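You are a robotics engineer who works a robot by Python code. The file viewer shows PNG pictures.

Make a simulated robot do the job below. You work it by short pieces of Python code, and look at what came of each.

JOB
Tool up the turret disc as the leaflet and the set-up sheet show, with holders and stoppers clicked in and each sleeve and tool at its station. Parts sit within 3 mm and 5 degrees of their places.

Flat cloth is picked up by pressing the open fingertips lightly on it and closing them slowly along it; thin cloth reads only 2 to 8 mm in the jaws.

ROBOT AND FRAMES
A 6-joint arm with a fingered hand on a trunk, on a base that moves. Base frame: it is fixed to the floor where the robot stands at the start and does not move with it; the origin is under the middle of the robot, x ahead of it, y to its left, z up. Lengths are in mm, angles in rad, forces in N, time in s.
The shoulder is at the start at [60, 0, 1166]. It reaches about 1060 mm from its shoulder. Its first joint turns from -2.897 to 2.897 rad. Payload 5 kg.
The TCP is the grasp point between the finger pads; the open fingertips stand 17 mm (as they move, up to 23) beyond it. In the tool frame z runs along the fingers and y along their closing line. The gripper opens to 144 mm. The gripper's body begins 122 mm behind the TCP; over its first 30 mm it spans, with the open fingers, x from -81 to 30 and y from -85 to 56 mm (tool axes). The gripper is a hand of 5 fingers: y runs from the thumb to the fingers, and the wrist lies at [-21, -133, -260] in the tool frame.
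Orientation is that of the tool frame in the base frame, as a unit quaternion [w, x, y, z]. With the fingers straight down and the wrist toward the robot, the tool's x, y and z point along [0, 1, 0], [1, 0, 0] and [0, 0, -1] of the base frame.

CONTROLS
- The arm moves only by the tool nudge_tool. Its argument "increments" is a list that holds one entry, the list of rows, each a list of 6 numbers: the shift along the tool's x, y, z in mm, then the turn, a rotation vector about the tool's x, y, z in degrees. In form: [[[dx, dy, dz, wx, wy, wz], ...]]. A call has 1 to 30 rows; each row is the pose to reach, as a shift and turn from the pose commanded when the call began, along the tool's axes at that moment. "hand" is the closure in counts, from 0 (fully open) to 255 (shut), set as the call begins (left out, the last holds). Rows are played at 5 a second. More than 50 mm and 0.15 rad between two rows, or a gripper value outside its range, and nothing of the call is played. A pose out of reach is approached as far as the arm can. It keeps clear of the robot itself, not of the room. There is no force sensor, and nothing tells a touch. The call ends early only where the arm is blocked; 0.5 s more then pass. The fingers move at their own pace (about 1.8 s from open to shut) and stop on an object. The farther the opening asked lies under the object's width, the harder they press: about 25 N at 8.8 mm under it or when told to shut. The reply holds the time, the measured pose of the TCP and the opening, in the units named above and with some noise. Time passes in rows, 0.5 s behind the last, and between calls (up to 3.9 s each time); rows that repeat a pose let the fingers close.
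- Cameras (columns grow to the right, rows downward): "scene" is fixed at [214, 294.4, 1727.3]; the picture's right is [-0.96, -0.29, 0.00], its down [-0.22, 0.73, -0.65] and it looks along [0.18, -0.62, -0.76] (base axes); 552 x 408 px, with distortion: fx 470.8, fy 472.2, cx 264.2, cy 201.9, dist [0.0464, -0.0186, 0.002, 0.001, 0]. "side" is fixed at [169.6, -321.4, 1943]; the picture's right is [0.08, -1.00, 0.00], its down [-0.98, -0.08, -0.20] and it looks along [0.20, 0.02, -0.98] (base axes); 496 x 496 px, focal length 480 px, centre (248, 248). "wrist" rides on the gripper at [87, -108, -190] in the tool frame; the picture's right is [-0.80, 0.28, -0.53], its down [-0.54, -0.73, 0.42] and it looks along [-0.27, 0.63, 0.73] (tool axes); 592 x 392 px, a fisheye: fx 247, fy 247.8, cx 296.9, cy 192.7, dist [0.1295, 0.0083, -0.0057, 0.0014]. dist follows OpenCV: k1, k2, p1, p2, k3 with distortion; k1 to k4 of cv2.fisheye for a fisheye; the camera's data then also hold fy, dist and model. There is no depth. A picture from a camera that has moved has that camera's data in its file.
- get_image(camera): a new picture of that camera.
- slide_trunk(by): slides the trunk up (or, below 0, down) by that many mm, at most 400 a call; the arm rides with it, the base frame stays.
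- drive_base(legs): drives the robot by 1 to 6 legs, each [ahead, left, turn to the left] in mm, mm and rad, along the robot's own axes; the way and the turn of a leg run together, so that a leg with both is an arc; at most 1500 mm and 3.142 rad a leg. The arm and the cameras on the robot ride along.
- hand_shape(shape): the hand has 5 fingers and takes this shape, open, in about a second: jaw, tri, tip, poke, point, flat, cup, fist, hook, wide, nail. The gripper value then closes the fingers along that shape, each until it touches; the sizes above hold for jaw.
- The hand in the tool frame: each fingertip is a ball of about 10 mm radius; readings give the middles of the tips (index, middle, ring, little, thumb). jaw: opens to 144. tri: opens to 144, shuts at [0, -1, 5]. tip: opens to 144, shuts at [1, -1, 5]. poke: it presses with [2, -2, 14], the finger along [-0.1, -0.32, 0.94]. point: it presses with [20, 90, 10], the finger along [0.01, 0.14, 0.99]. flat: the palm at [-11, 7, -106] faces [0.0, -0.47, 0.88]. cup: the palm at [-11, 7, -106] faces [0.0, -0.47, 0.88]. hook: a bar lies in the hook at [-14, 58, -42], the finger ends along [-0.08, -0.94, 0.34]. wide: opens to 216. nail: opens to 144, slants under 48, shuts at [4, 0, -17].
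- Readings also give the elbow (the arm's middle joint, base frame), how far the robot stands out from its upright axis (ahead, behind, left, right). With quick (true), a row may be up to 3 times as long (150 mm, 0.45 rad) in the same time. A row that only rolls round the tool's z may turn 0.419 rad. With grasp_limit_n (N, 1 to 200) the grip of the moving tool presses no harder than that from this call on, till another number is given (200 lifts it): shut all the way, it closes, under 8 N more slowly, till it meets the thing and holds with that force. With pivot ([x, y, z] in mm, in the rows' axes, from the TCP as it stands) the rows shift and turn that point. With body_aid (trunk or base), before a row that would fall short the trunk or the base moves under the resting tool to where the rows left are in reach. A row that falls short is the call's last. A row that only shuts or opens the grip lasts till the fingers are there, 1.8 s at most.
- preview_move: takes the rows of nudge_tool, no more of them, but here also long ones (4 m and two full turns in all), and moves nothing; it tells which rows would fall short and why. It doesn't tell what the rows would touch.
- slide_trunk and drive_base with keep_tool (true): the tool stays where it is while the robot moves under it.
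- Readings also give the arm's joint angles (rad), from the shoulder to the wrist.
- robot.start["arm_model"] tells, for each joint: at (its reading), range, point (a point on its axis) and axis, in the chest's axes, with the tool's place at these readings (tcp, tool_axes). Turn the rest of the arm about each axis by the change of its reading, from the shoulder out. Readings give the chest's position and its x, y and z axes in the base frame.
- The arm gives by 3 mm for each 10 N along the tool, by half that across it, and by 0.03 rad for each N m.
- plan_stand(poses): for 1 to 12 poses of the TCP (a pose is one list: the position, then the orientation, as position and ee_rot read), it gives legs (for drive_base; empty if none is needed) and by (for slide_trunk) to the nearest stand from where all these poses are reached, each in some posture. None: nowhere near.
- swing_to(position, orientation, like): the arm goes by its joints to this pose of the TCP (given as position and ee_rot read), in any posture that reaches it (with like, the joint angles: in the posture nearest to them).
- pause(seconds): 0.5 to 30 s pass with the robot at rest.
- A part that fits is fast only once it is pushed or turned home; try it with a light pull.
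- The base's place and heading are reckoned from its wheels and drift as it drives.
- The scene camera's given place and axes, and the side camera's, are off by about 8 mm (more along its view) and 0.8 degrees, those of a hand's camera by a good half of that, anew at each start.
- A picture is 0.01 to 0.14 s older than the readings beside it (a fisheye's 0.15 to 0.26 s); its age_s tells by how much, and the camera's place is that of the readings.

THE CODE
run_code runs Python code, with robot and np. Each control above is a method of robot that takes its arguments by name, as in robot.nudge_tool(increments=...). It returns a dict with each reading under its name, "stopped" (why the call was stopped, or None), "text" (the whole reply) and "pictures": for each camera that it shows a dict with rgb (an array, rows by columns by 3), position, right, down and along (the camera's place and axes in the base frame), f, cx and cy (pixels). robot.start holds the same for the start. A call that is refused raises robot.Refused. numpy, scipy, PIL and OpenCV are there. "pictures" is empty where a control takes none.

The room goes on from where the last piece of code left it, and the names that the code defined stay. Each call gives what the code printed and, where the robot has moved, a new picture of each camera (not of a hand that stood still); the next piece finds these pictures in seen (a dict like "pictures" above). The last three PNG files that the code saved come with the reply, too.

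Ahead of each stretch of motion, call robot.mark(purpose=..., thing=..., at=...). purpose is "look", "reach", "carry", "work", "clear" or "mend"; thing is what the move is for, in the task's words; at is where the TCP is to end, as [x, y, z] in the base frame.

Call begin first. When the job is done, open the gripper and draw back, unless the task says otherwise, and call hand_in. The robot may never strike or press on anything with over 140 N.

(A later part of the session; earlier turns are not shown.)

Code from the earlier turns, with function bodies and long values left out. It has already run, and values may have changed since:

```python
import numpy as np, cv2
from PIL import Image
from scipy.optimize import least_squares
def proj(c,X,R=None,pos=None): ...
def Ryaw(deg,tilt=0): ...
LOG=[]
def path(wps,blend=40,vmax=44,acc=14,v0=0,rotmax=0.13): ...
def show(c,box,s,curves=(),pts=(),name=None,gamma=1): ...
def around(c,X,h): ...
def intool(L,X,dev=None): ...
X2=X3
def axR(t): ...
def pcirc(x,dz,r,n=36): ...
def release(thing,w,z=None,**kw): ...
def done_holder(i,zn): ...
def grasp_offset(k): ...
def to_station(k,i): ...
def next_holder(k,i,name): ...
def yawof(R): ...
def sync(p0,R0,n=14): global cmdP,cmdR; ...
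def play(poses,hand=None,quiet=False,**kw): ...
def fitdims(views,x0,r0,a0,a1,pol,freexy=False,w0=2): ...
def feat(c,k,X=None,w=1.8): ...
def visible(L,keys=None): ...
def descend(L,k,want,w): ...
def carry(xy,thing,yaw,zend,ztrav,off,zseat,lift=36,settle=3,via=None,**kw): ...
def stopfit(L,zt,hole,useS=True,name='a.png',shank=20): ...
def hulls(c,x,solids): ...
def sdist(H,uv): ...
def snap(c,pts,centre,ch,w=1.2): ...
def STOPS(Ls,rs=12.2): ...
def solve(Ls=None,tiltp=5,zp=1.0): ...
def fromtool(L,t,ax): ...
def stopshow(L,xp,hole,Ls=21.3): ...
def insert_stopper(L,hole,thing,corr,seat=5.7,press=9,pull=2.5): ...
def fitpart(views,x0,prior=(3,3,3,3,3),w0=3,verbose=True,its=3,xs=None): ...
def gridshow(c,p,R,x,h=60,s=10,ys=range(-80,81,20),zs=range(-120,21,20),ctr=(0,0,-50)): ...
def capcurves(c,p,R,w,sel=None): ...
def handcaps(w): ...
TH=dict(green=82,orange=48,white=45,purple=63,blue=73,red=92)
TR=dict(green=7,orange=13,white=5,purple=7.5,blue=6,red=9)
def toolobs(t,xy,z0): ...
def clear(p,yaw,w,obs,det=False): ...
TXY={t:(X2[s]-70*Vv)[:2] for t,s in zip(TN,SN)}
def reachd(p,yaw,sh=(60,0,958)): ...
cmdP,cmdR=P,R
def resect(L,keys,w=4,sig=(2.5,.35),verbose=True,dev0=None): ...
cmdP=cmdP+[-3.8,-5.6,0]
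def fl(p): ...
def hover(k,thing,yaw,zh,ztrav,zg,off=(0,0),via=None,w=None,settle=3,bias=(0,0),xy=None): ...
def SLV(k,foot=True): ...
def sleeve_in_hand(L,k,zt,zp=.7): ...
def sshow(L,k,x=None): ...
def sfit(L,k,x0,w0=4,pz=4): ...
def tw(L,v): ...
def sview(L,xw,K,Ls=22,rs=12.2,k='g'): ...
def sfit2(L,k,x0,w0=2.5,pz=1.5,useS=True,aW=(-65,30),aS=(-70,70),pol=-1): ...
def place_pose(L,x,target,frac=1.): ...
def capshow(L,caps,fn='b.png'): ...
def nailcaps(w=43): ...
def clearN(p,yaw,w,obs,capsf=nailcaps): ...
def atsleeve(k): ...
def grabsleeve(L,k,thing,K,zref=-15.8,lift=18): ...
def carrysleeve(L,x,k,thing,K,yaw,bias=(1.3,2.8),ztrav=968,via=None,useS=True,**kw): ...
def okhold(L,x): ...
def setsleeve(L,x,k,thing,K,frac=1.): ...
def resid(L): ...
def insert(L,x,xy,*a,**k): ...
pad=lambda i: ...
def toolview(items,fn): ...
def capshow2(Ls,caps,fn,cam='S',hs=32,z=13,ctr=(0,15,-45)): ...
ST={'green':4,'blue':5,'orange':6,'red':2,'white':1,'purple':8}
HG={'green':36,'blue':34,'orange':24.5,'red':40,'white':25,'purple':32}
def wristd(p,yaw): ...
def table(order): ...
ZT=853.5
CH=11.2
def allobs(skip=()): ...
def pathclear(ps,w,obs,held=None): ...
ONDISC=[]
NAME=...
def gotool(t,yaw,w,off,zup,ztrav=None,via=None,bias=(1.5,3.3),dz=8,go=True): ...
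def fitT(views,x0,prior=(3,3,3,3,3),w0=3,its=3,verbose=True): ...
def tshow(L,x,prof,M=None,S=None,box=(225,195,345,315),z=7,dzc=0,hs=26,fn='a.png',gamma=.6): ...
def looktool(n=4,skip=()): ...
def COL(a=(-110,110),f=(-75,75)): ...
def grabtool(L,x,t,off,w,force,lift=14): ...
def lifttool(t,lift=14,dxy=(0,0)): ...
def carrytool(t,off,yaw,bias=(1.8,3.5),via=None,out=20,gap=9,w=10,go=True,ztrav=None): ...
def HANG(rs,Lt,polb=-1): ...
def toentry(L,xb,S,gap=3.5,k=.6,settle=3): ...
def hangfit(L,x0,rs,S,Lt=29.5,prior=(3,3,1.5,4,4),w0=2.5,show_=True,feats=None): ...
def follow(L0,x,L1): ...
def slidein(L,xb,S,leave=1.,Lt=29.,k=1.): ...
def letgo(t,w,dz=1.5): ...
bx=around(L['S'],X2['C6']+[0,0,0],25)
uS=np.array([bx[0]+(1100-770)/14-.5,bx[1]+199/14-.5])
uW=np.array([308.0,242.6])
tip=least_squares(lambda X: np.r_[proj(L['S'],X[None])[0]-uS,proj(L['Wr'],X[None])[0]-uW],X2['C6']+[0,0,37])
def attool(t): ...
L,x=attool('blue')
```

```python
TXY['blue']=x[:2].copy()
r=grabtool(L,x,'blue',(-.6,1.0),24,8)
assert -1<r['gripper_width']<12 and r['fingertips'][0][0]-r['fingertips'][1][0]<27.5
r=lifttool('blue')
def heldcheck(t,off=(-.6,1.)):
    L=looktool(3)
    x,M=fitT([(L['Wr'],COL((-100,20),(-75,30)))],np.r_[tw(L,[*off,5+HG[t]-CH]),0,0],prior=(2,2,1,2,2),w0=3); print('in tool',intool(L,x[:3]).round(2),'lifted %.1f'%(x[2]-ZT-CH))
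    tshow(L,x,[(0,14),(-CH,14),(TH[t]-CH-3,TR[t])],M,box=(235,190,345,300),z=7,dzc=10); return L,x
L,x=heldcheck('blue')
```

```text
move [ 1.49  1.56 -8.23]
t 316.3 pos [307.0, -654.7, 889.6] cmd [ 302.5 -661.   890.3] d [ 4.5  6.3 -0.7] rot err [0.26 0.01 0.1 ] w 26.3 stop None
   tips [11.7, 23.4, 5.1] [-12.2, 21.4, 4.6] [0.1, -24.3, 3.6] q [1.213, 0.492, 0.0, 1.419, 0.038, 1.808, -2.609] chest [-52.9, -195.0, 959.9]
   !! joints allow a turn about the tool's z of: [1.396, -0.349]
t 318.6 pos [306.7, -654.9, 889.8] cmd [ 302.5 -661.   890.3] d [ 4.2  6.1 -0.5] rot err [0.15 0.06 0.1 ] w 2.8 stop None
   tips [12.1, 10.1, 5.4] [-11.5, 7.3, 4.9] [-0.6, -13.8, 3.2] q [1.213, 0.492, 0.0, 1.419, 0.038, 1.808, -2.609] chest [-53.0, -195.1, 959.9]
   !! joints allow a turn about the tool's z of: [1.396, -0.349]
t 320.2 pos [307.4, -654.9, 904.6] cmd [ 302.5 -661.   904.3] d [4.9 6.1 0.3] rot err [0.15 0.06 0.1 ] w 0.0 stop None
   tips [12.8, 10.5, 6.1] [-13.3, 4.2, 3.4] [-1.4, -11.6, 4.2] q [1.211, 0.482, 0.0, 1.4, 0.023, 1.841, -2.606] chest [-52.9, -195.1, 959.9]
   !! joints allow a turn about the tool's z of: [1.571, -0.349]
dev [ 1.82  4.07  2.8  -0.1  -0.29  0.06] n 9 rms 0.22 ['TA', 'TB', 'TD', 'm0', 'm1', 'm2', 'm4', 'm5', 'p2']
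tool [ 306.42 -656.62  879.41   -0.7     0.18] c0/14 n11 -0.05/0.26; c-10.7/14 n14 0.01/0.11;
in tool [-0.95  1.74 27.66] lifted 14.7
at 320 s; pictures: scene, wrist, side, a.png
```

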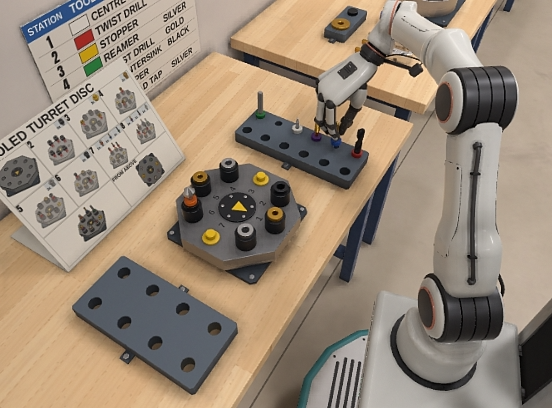

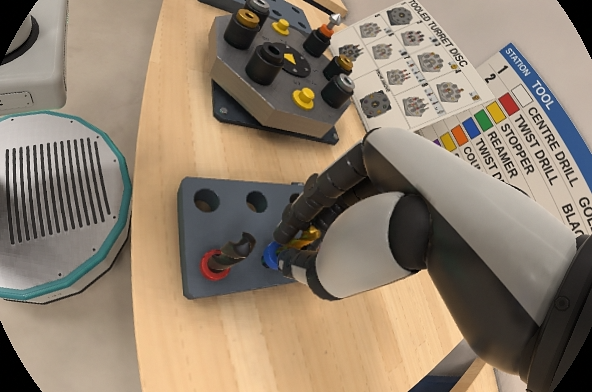

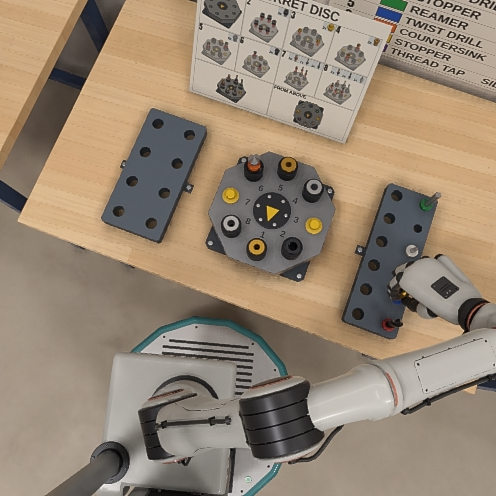

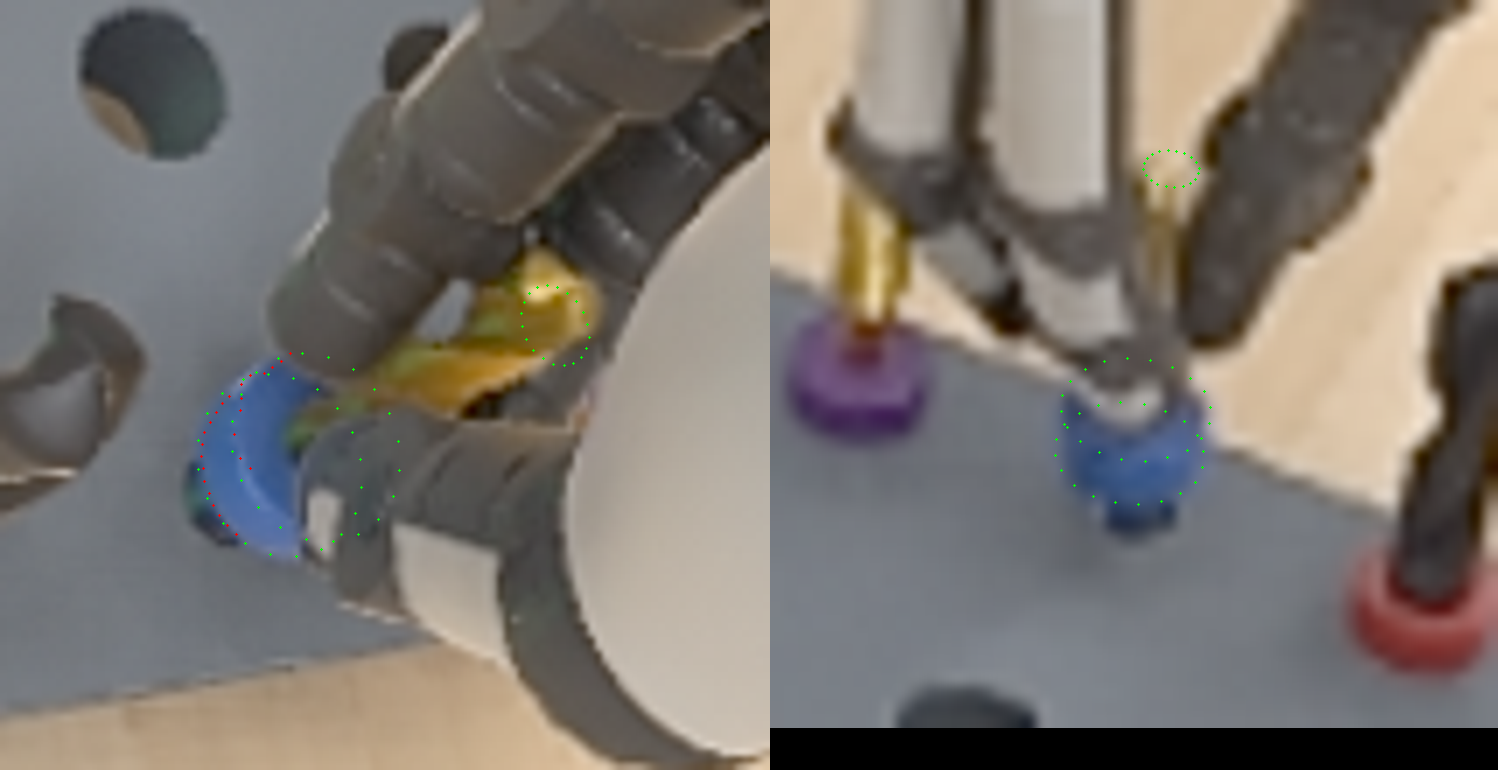

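```python
def vgap(r):
    A,B,C=[np.array(r['fingertips'][i][:2]) for i in (0,1,4)]
    ab=np.linalg.norm(A-B); ar=abs((B-A)[0]*(C-A)[1]-(B-A)[1]*(C-A)[0])/2; R=ab*np.linalg.norm(B-C)*np.linalg.norm(A-C)/4/ar
    print('spread %.1f R %.1f thumb to line %.1f'%(ab,R,2*ar/ab))
vgap(LOG[-1]); La=L
ps=path([(cmdP+[-1,-.5,4],cmdR,2)]); r=play(ps+ps[-1:]*6,hand=255,grasp_limit_n=4); vgap(r)
L,x=heldcheck('blue')
Image.fromarray(np.hstack([show(l['Wr'],(255,215,335,285),10,[],gamma=.6) for l in (La,L)])).save('b.png')
```

```text
spread 26.8 R 14.3 thumb to line 18.2
t 322.1 pos [305.8, -655.1, 909.2] cmd [ 301.5 -661.5  908.3] d [4.3 6.4 0.9] rot err [0.15 0.06 0.2 ] w 0.0 stop None
   tips [13.5, 8.9, 7.3] [-11.9, 5.6, 5.1] [0.3, -12.0, 4.4] q [1.215, 0.476, 0.0, 1.398, 0.017, 1.852, -2.611] chest [-52.9, -195.1, 959.9]
   !! joints allow a turn about the tool's z of: [1.571, -0.349]
spread 25.6 R 13.9 thumb to line 19.0
dev [-0.25  3.63  3.6  -0.12 -0.21  0.06] n 9 rms 0.26 ['TA', 'TB', 'TD', 'm0', 'm1', 'm2', 'm4', 'm5', 'p2']
tool [ 303.56 -657.1   884.23   -1.      0.32] c0/14 n12 0.34/0.82; c-10.7/14 n14 0.03/0.07;
in tool [-0.75  2.23 27.65] lifted 19.5
at 322 s; pictures: scene, wrist, side, a.png, b.png
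```

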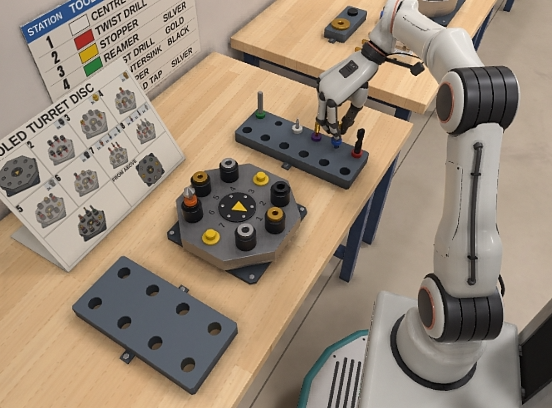

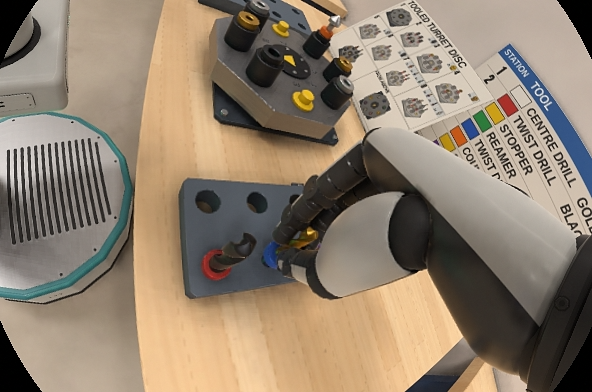

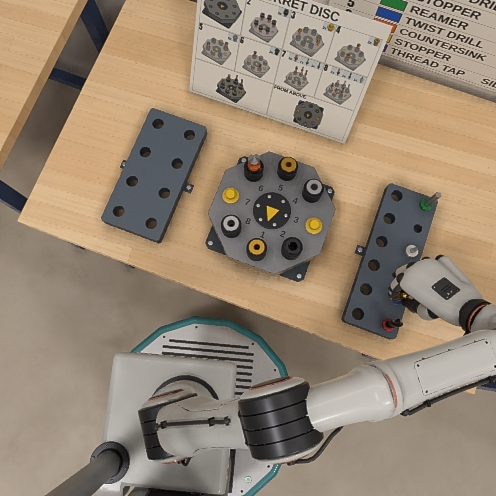

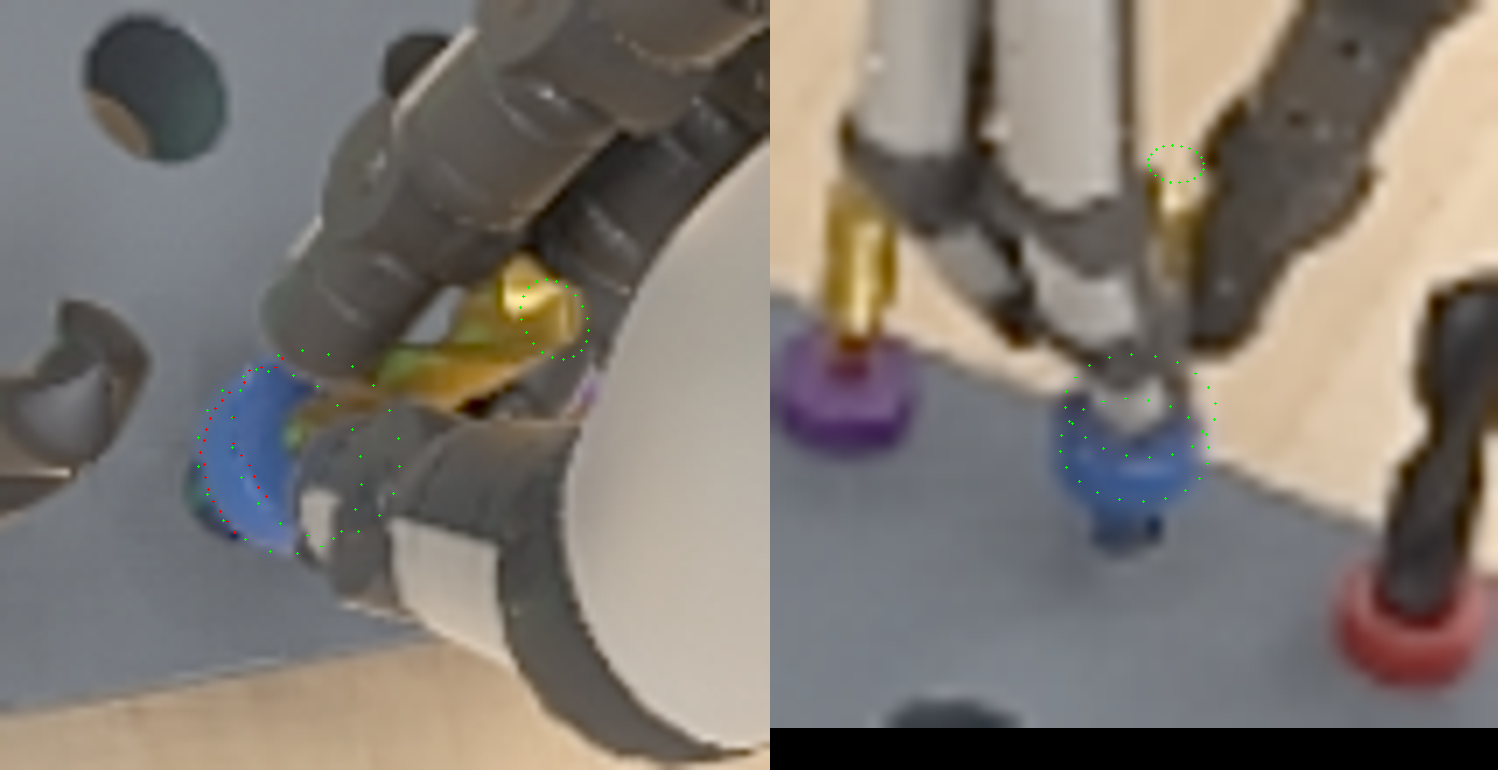

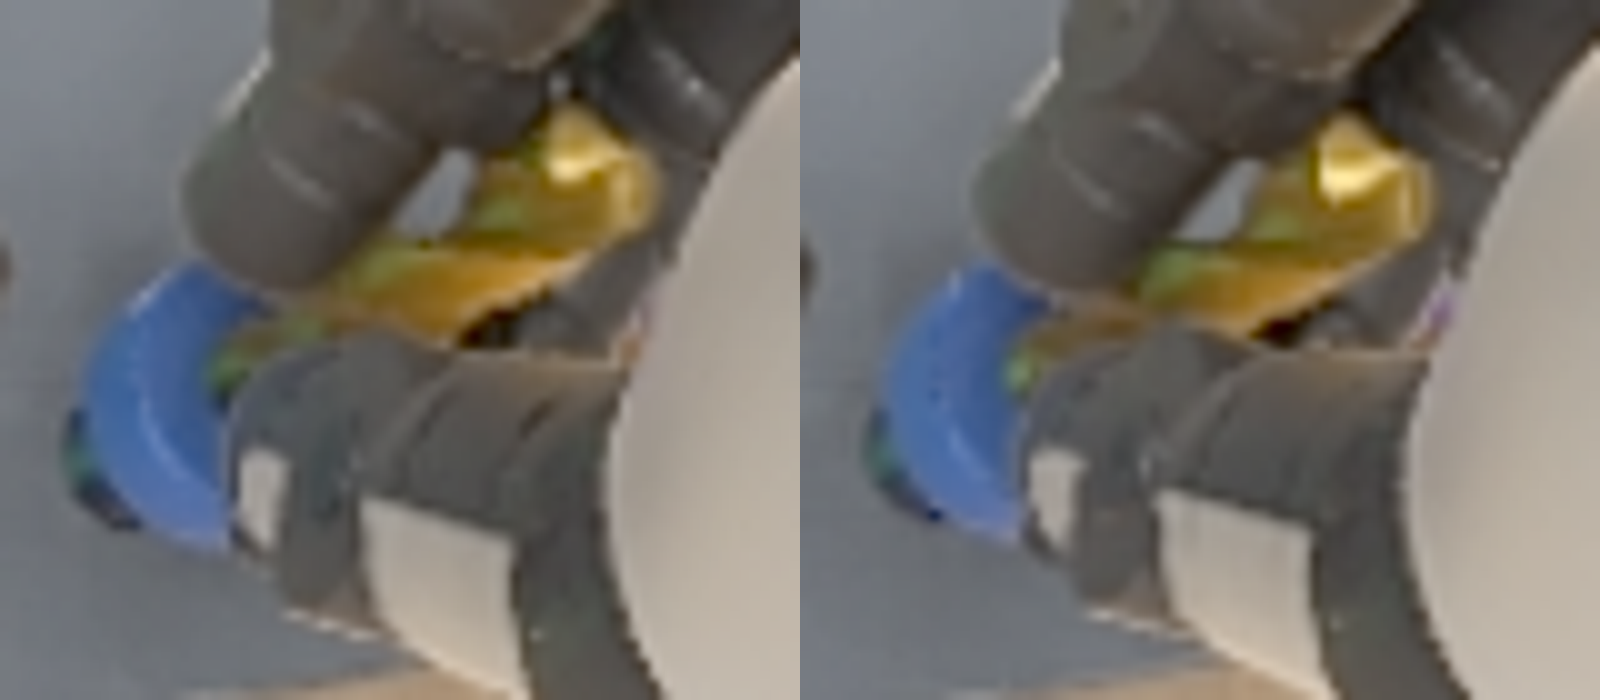

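```python
Lb=L
r=robot.pause(seconds=2); r['cmdP']=cmdP.copy(); r['cmdR']=cmdR.copy(); LOG.append(r); print(r['gripper_width'],r['fingertips']); vgap(r)
L,x=heldcheck('blue')
A_=[show(l['Wr'],(255,215,335,285),10,[],gamma=.6) for l in (Lb,L)]
Image.fromarray(np.hstack(A_)).save('b.png')
g=[cv2.cvtColor(np.clip(l['raw']['rgb'],0,255).astype(np.uint8),cv2.COLOR_RGB2GRAY) for l in (La,Lb,L)]
def shift(a,b,box):
    x0,y0,x1,y1=box; A=cv2.resize(a[y0-4:y1+4,x0-4:x1+4],None,fx=8,fy=8,interpolation=cv2.INTER_CUBIC); B=cv2.resize(b[y0-4:y1+4,x0-4:x1+4],None,fx=8,fy=8,interpolation=cv2.INTER_CUBIC)
    m=cv2.matchTemplate(B,A[32:-32,32:-32],cv2.TM_CCOEFF_NORMED); _,v,_,p=cv2.minMaxLoc(m); return ((np.array(p)-32)/8).round(2),round(v,2)
for nm,box in dict(index=(271,226,294,243),thumb=(276,250,300,272),tip=(305,225,322,240),collar=(262,243,277,268)).items(): print(nm,shift(g[0],g[1],box),shift(g[1],g[2],box))
```

```text
0.0 [[13.5, 8.9, 7.3], [-11.9, 5.6, 5.1], [-34.8, -8.1, -89.4], [-51.6, -8.7, -97.1], [0.3, -12.0, 4.4]]
spread 25.6 R 13.9 thumb to line 19.0
dev [-0.2   3.72  3.55 -0.12 -0.22  0.05] n 9 rms 0.25 ['TA', 'TB', 'TD', 'm0', 'm1', 'm2', 'm4', 'm5', 'p2']
tool [ 303.51 -656.94  884.14   -0.75    0.04] c0/14 n10 0.33/0.82; c-10.7/14 n14 0.02/0.15;
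in tool [-0.64  2.2  27.68] lifted 19.4
index (array([-0.88,  0.5 ]), 0.97) (array([0., 0.]), 1.0)
thumb (array([-0.62, -0.62]), 0.96) (array([0., 0.]), 1.0)
tip (array([-2.62,  1.12]), 0.95) (array([0., 0.]), 1.0)
collar (array([ 0. , -0.5]), 0.88) (array([0., 0.]), 1.0)
at 324 s; pictures: scene, wrist, side, a.png, b.png
```

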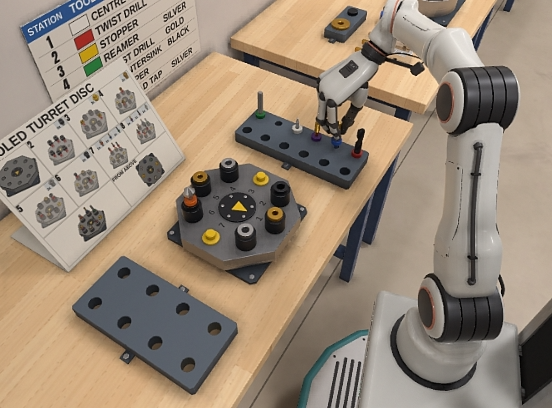

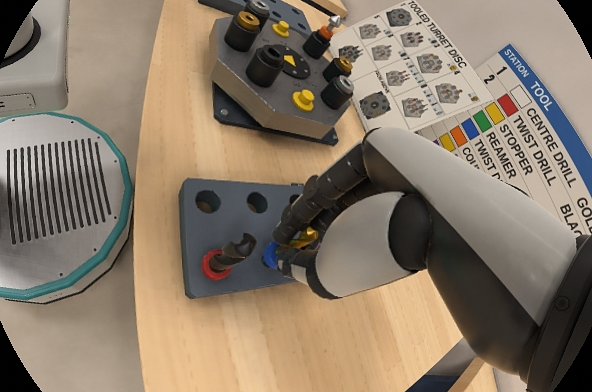

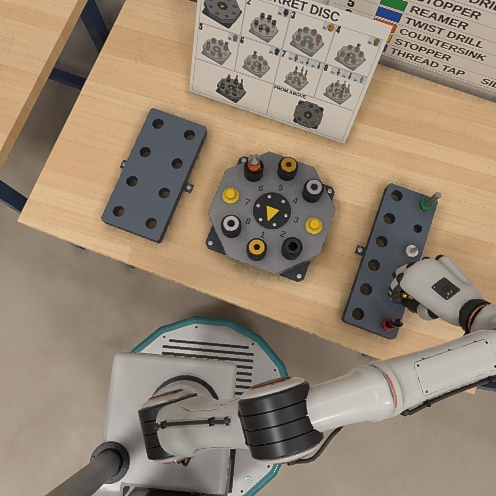

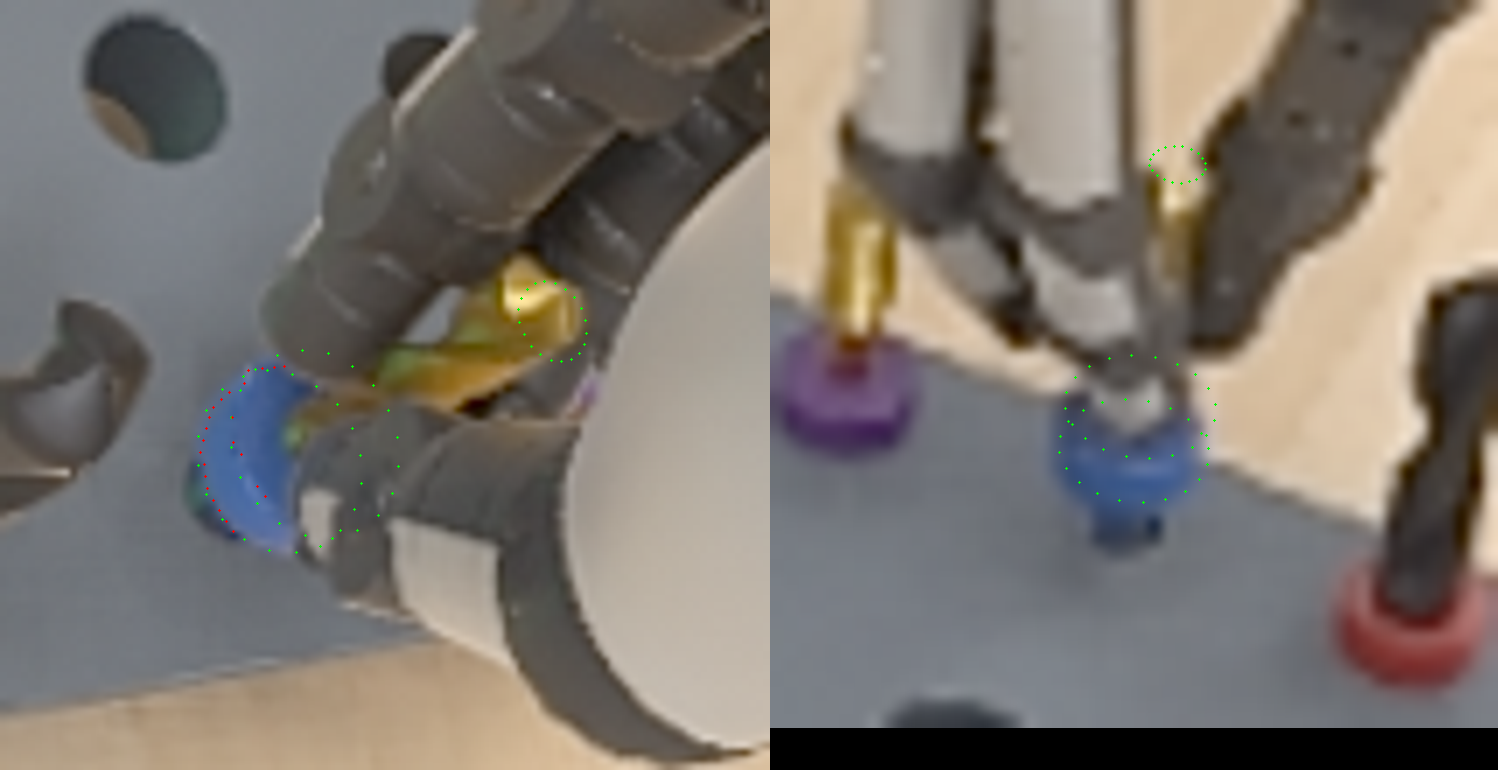

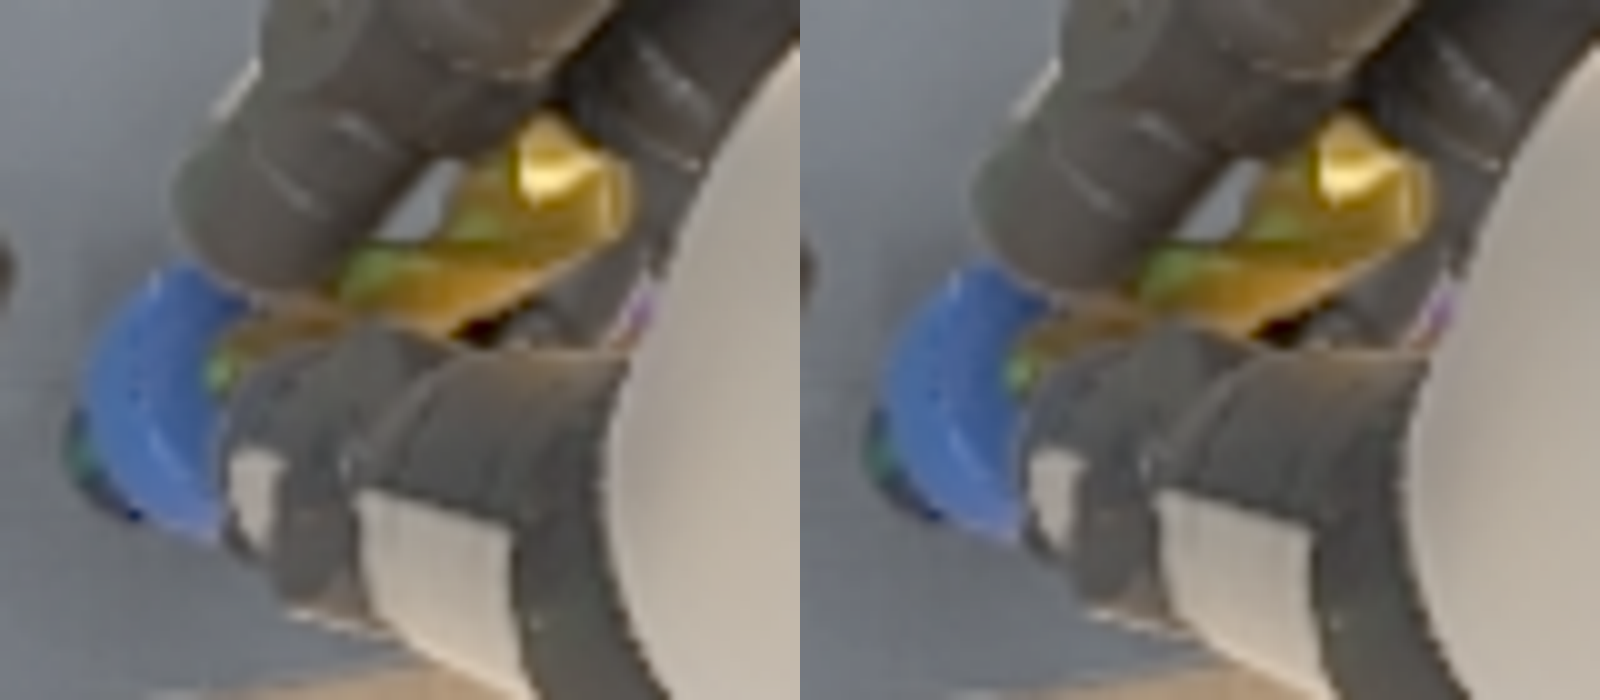

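```python
offB=np.array([-.5,1.5,28.5])
r=carrytool('blue',offB,28,out=14,w=3); vgap(r)
L=looktool(5)
x0=np.r_[tw(L,offB),0,0]
tshow(L,x0,[(0,14),(-CH,14),(-CH-29,5.5),(60,5)],S='S5',box=(215,210,335,310),z=8,dzc=-5,hs=28)
tshow(L,x0,[],box=(215,210,335,310),z=8,dzc=-5,hs=28,fn='b.png')
```

```text
19 rows; clearance ((np.float64(18.6), 0, 3, 7), (np.float64(8.3), 18, 13))
t 328.7 pos [580.0, -385.1, 1007.8] cmd [ 574.7 -391.  1007. ] d [5.3 5.9 0.8] rot err [-0.1   0.06 -0.26] w 0.0 stop None
   tips [13.5, 8.9, 7.3] [-11.9, 5.6, 5.1] [0.3, -12.0, 4.4] q [0.529, 0.251, 0.0, 1.468, 0.23, 1.326, -1.571] chest [-51.8, -194.1, 957.4]
   !! joints allow a turn about the tool's z of: [2.793, -1.047]
spread 25.6 R 13.9 thumb to line 19.0
dev [ 3.66  4.78  0.81 -0.09 -0.24 -0.23] n 13 rms 0.12 ['TA', 'TB', 'TC', 'TD', 'TE', 'TF', 'm0', 'm1', 'm2', 'm3', 'm4', 'm5', 'tr']
at 329 s; pictures: scene, wrist, side, a.png, b.png
```

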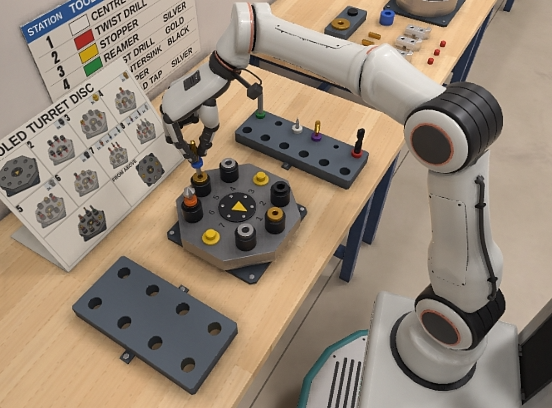

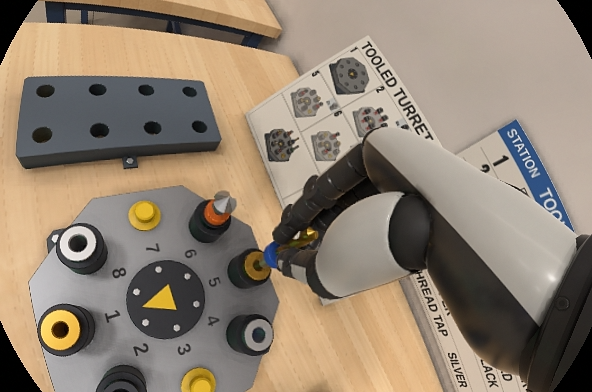

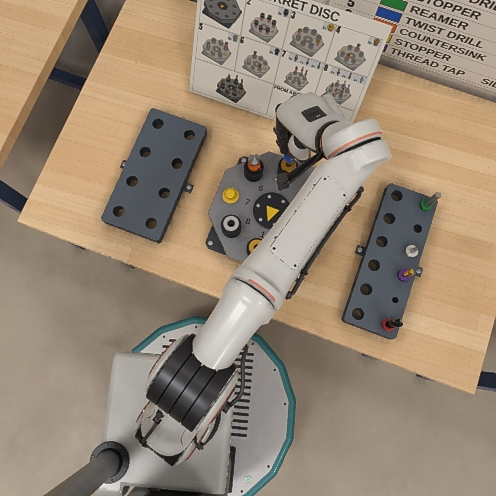

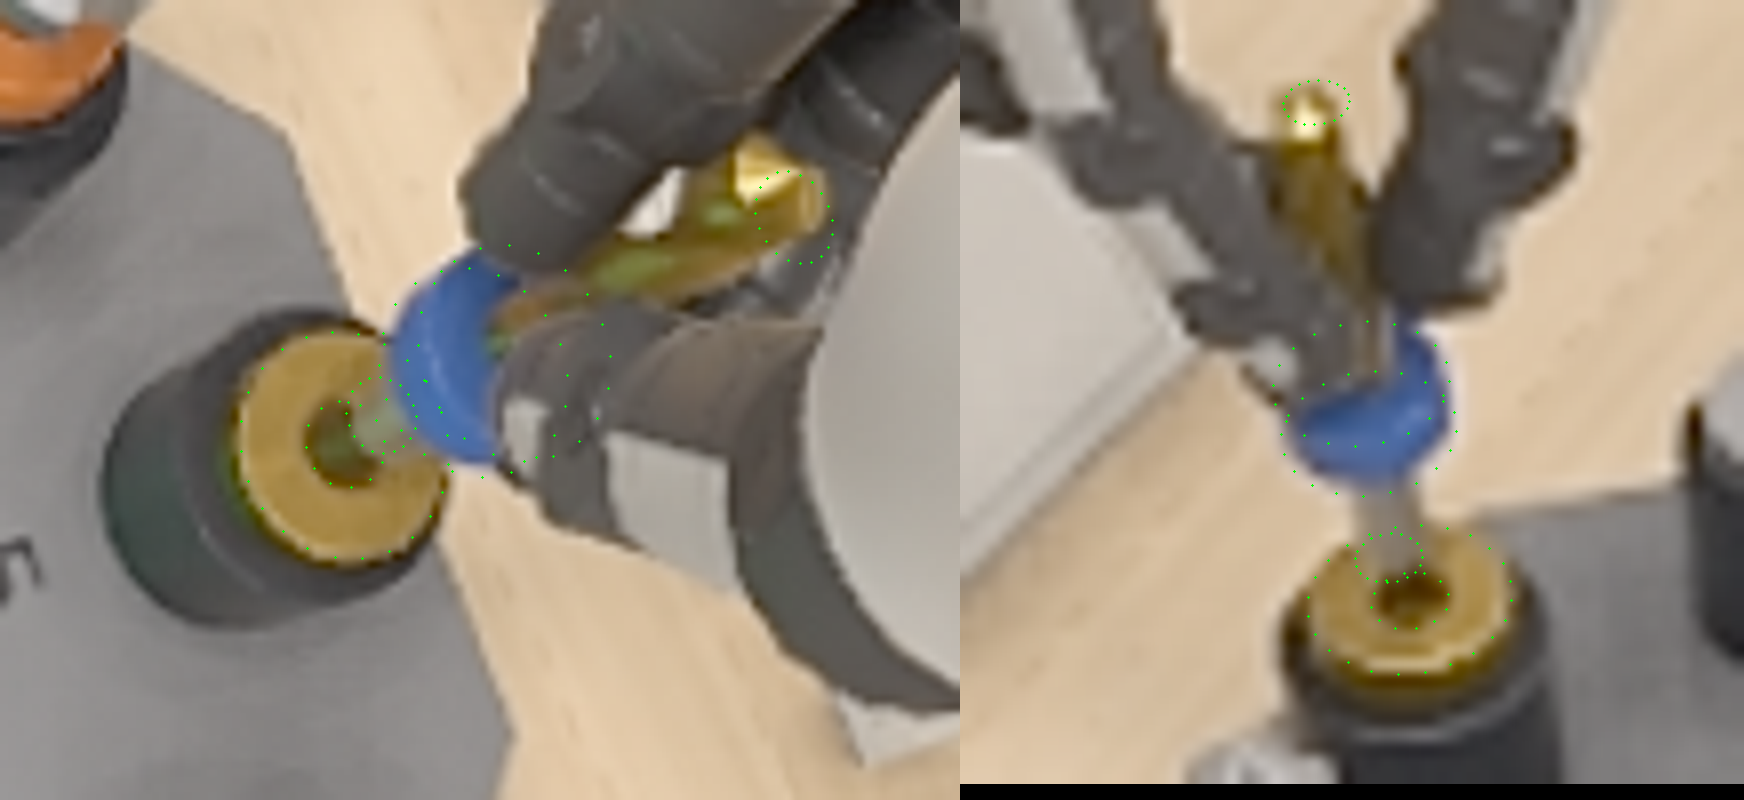

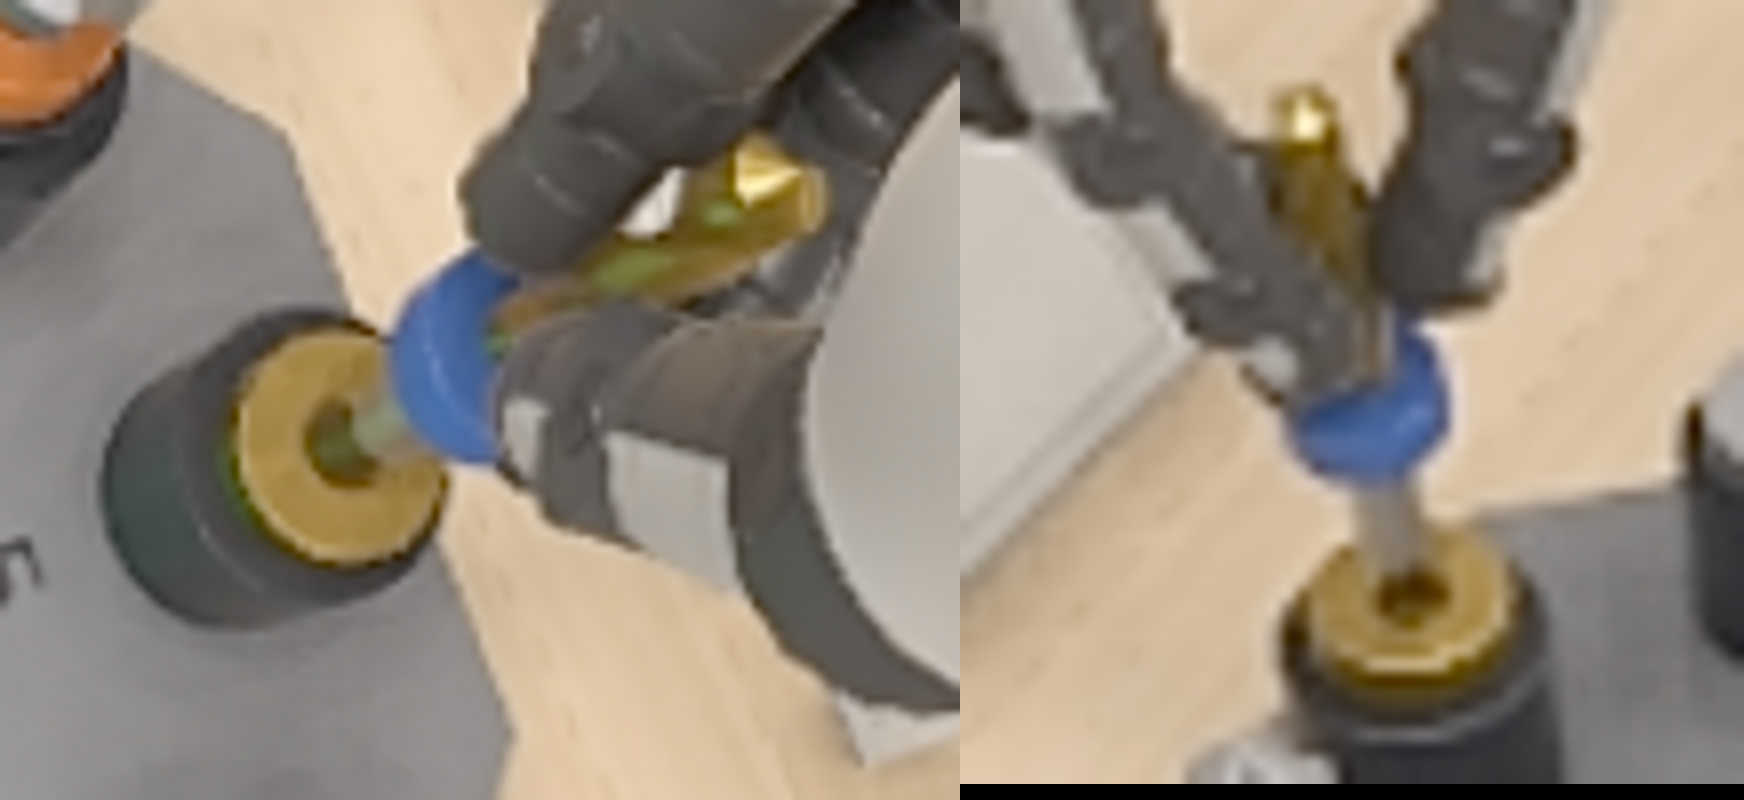

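```python
def px(c,box,z,u,v,x_off=0): return np.array([box[0]+(u-x_off)/z-.5,box[1]+v/z-.5])
def tri2(L,uW,uS,X0):
    s=least_squares(lambda X: np.r_[proj(L['S'],X[None])[0]-uS,proj(L['Wr'],X[None])[0]-uW],X0); print('point',s.x.round(2),s.fun.round(2)); return s.x
bx=around(L['S'],x0[:3]+[0,0,-5],28)
tip=tri2(L,px(0,(215,210),8,778,184),px(0,bx,14,1305,112,960),x0[:3]+[0,0,60])
fw=[('c',-CH+.5,14,-75,40,0),('s',-CH-28,-CH-22,5.5,-1,(0,0,-1)),('s',-CH-28,-CH-22,5.5,1,(0,0,-1)),('c',-CH-29.5,5.5,-75,76,(0,0,-1))]
fs=[('c',-CH+.5,14,-80,80,0),('s',-CH-28,-CH-13,5.5,-1,0),('s',-CH-28,-CH-13,5.5,1,0),('c',-CH-29.5,5.5,-75,76,(0,0,-1))]
x,xb=hangfit(L,x0+[0,0,0,-1,2],5.5,'S5',feats=(fw,fs))
ax=tip-xb[:3]; print('len',np.linalg.norm(ax).round(1),'lean by tip',np.degrees([-ax[1]/ax[2],ax[0]/ax[2]]).round(2))
```

```text
point [ 579.81 -381.47 1040.75] [ 0.56  0.72  0.35 -0.11]
tool [ 580.61 -385.83  981.13   -2.07    2.09] c-10.7/14 n14 0.03/0.08; s-39.2/-1 n5 -0.38/0.02; s-39.2/1 n5 -0.66/0.09; c-40.7/5.5 n11 0.04/0.11; c-10.7/14 n22 0.15/0.16; s-39.2/-1 n11 -0.04/0.14; s-39.2/1 n11 -0.17/0.15; c-40.7/5.5 n10 -0.05/0.21;
bottom-S [ 1.03 -0.11 12.21] collar in tool [-0.63  2.04 26.69]
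len 100.4 lean by tip [-3.33  0.39]
at 329 s; pictures: a.png
```

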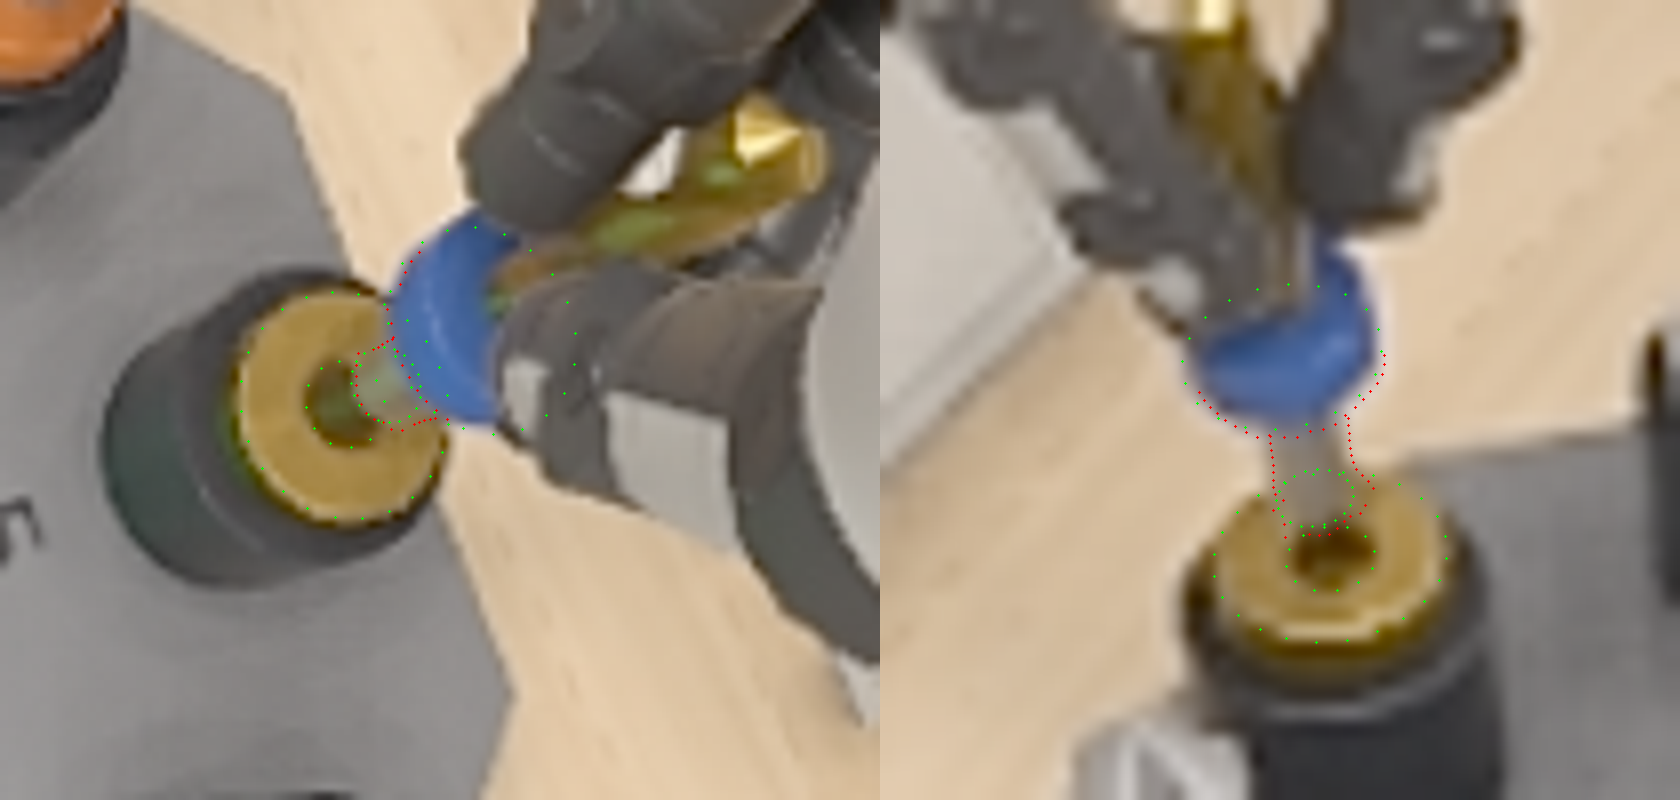

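```python
def addtip(L,x,uW,ht,uS=None,Lt=29.5):
    b=pcirc(x,-CH-Lt,0,2)[0]
    def f(a):
        T=(b+axR(a)[:,2]*(CH+Lt+ht))[None]
        return np.r_[(proj(L['Wr'],T)[0]-uW)/.7,(a-x[3:])/1.5,((proj(L['S'],T)[0]-uS)/.6 if uS is not None else [])]
    s=least_squares(f,x[3:]); print('lean',s.x.round(2),s.fun.round(1)); return np.r_[b+axR(s.x)[:,2]*(CH+Lt),s.x],np.r_[b,s.x]
UT=px(0,(215,210),8,778,184)
x,xb=addtip(L,x,UT,59.5,px(0,bx,14,1305,112,960)); L0=L
r=toentry(L,xb,'S5',k=.5)
L=looktool(4)
fw=[('c',-CH+.5,14,-75,40,0),('s',-CH-28,-CH-22,6,-1,(0,0,-1)),('s',-CH-28,-CH-22,6,1,(0,0,-1)),('c',-CH-29.5,6,-75,76,(0,0,-1))]
fs=[('c',-CH+.5,14,-80,80,0),('s',-CH-28,-CH-13,6,-1,(0,0,-1)),('s',-CH-28,-CH-13,6,1,(0,0,-1)),('c',-CH-29.5,6,-75,76,(0,0,-1))]
xf=follow(L0,x,L); print('expected bottom-S',(pcirc(xf,-CH-29.5,0,2)[0]-X2['S5']).round(2))
x,xb=hangfit(L,xf,6,'S5',feats=(fw,fs),prior=(2,2,1,1.5,1.5),w0=2)
```

```text
lean [-3.22  0.66] [ 0.9 -0.1 -0.8 -1.   0.7  1.2]
hyst [0.63 0.23] shift [-1.17 -3.45 -7.74] turn [ 3.2 -0.7  0. ]
t 330.4 pos [579.3, -388.2, 1000.4] cmd [ 573.6 -394.4  999.3] d [5.7 6.2 1.1] rot err [ 0.14  0.25 -0.25] w 0.0 stop None
   tips [13.5, 8.9, 7.3] [-11.9, 5.6, 5.1] [0.3, -12.0, 4.4] q [0.564, 0.271, 0.0, 1.478, 0.29, 1.351, -1.623] chest [-51.7, -194.1, 957.4]
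   !! joints allow a turn about the tool's z of: [2.967, -1.047]
dev [ 1.62  3.65  0.28  0.01 -0.12 -0.21] n 13 rms 0.14 ['TA', 'TB', 'TC', 'TD', 'TE', 'TF', 'm0', 'm1', 'm2', 'm3', 'm4', 'm5', 'tr']
expected bottom-S [-1.53 -0.79  4.  ]
tool [ 577.52 -388.61  973.11    0.44    0.05] c-10.7/14 n16 0.00/0.08; s-39.2/-1 n5 -0.04/0.04; s-39.2/1 n5 -0.09/0.20; c-40.7/6 n11 -0.03/0.27; c-10.7/14 n22 -0.02/0.16; s-39.2/-1 n6 -0.09/0.15; s-39.2/1 n5 -0.35/0.20; c-40.7/6 n11 0.25/0.17;
bottom-S [-0.61 -1.11  4.13] collar in tool [-0.34  2.05 26.54]
at 330 s; pictures: scene, wrist, side, a.png
```

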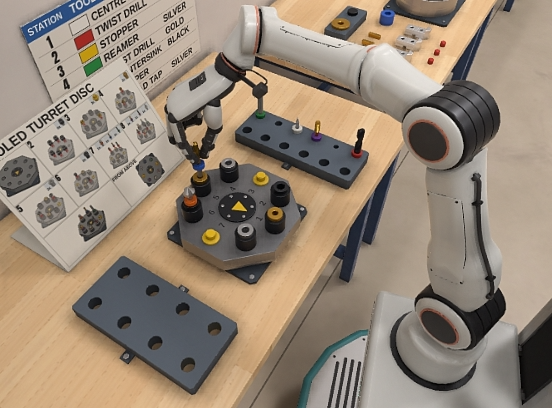

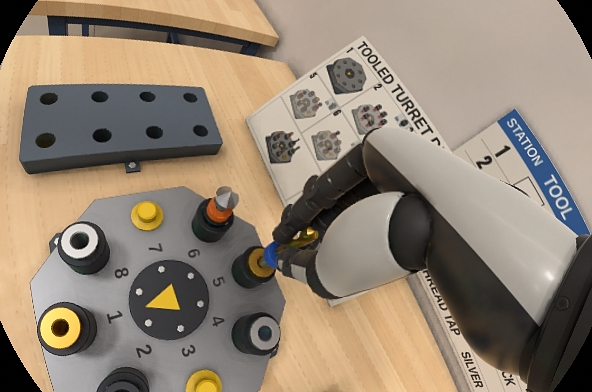

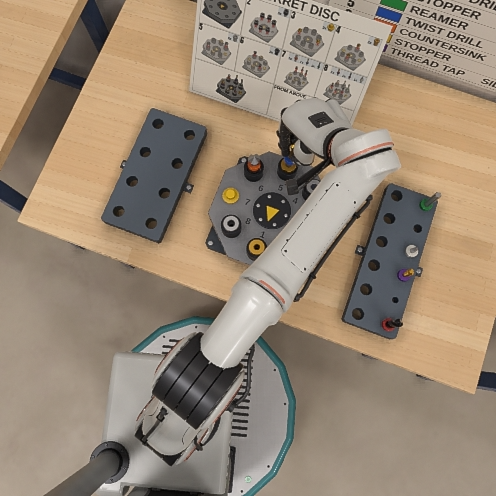

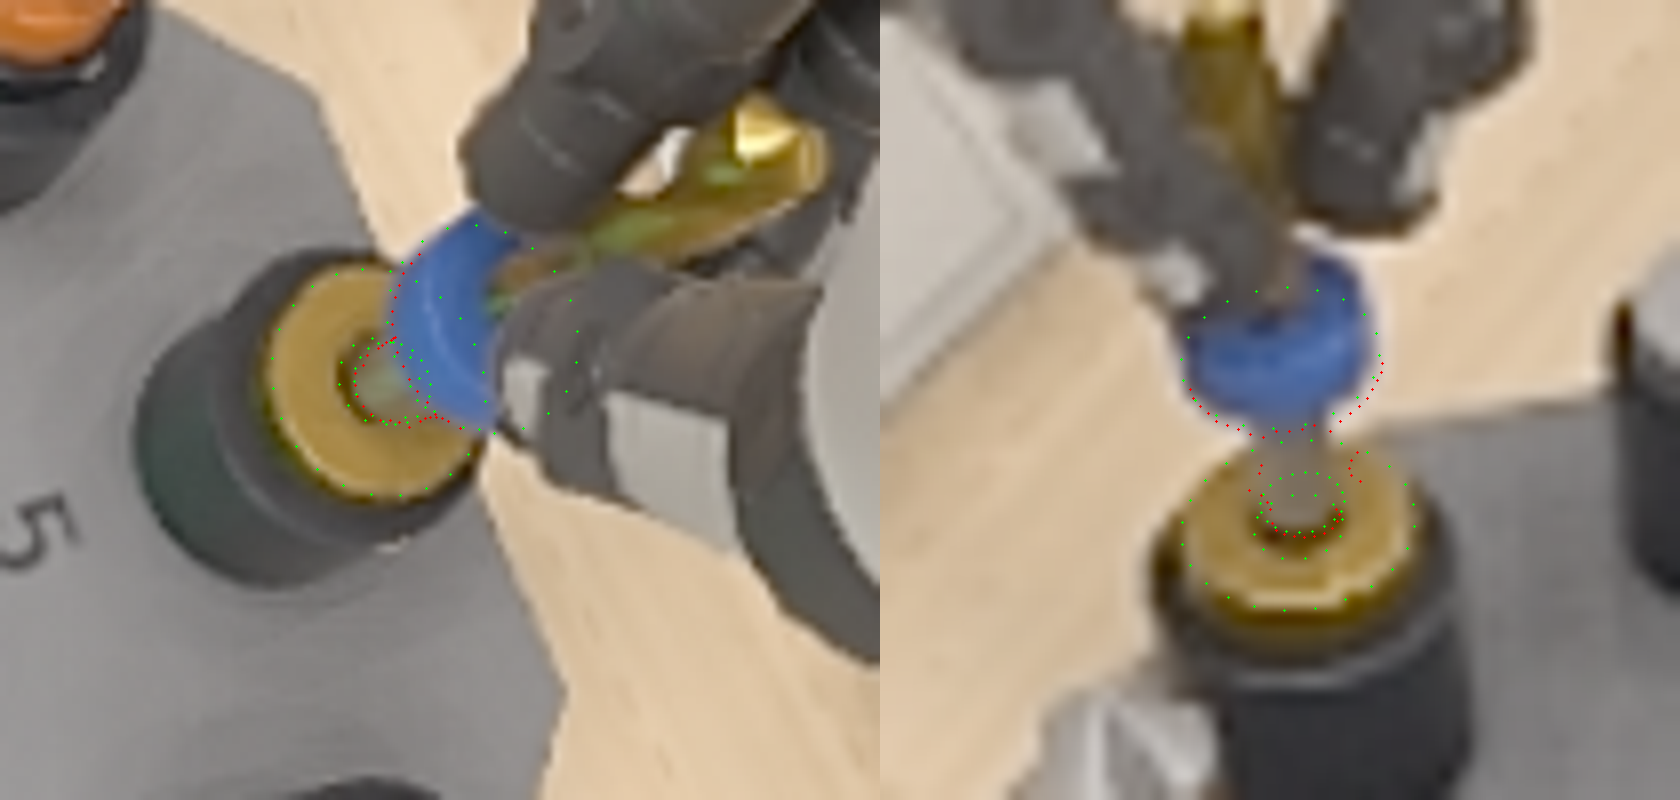

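```python
def incheck(L0,x,S):
    L=looktool(3); xf=follow(L0,x,L)
    x,M=fitT([(L['Wr'],[('c',-CH+.5,14,-75,25,0)]),(L['S'],[('c',-CH+.5,14,-60,60,0)])],xf,prior=(2,2,2,1,1)); d=pcirc(x,-CH,0,2)[0]-X2[S]; print('collar foot - S',d.round(2),'slip',(x-xf)[:3].round(2))
    tshow(L,x,[(-CH,14)],M,S=S,box=(225,215,335,315),z=8,dzc=-10,hs=25); return L,x,d
L0=L; xb[0]-=.2
r=slidein(L,xb,'S5',leave=.5)
L,x,d=incheck(L0,x,'S5')
```

```text
slide [0.81 1.11] -31.6
t 332.3 pos [578.2, -386.6, 969.8] cmd [ 574.4 -393.3  967.7] d [3.8 6.7 2.1] rot err [ 0.08  0.15 -0.26] w 0.0 stop None
   tips [13.5, 8.9, 7.3] [-11.9, 5.6, 5.1] [0.3, -12.0, 4.4] q [0.56, 0.279, 0.0, 1.541, 0.335, 1.279, -1.648] chest [-51.8, -194.1, 957.4]
   !! joints allow a turn about the tool's z of: [2.967, -1.047]
dev [ 1.14  4.22  1.4   0.03 -0.13 -0.21] n 13 rms 0.13 ['TA', 'TB', 'TC', 'TD', 'TE', 'TF', 'm0', 'm1', 'm2', 'm3', 'm4', 'm5', 'tr']
tool [ 573.82 -385.08  942.54    0.7     0.14] c-10.7/14 n14 -0.15/0.20; c-10.7/14 n16 0.24/0.43;
collar foot - S [-4.3   2.25  3.07] slip [-4.04  1.85 -0.09]
at 332 s; pictures: scene, wrist, side, a.png
```

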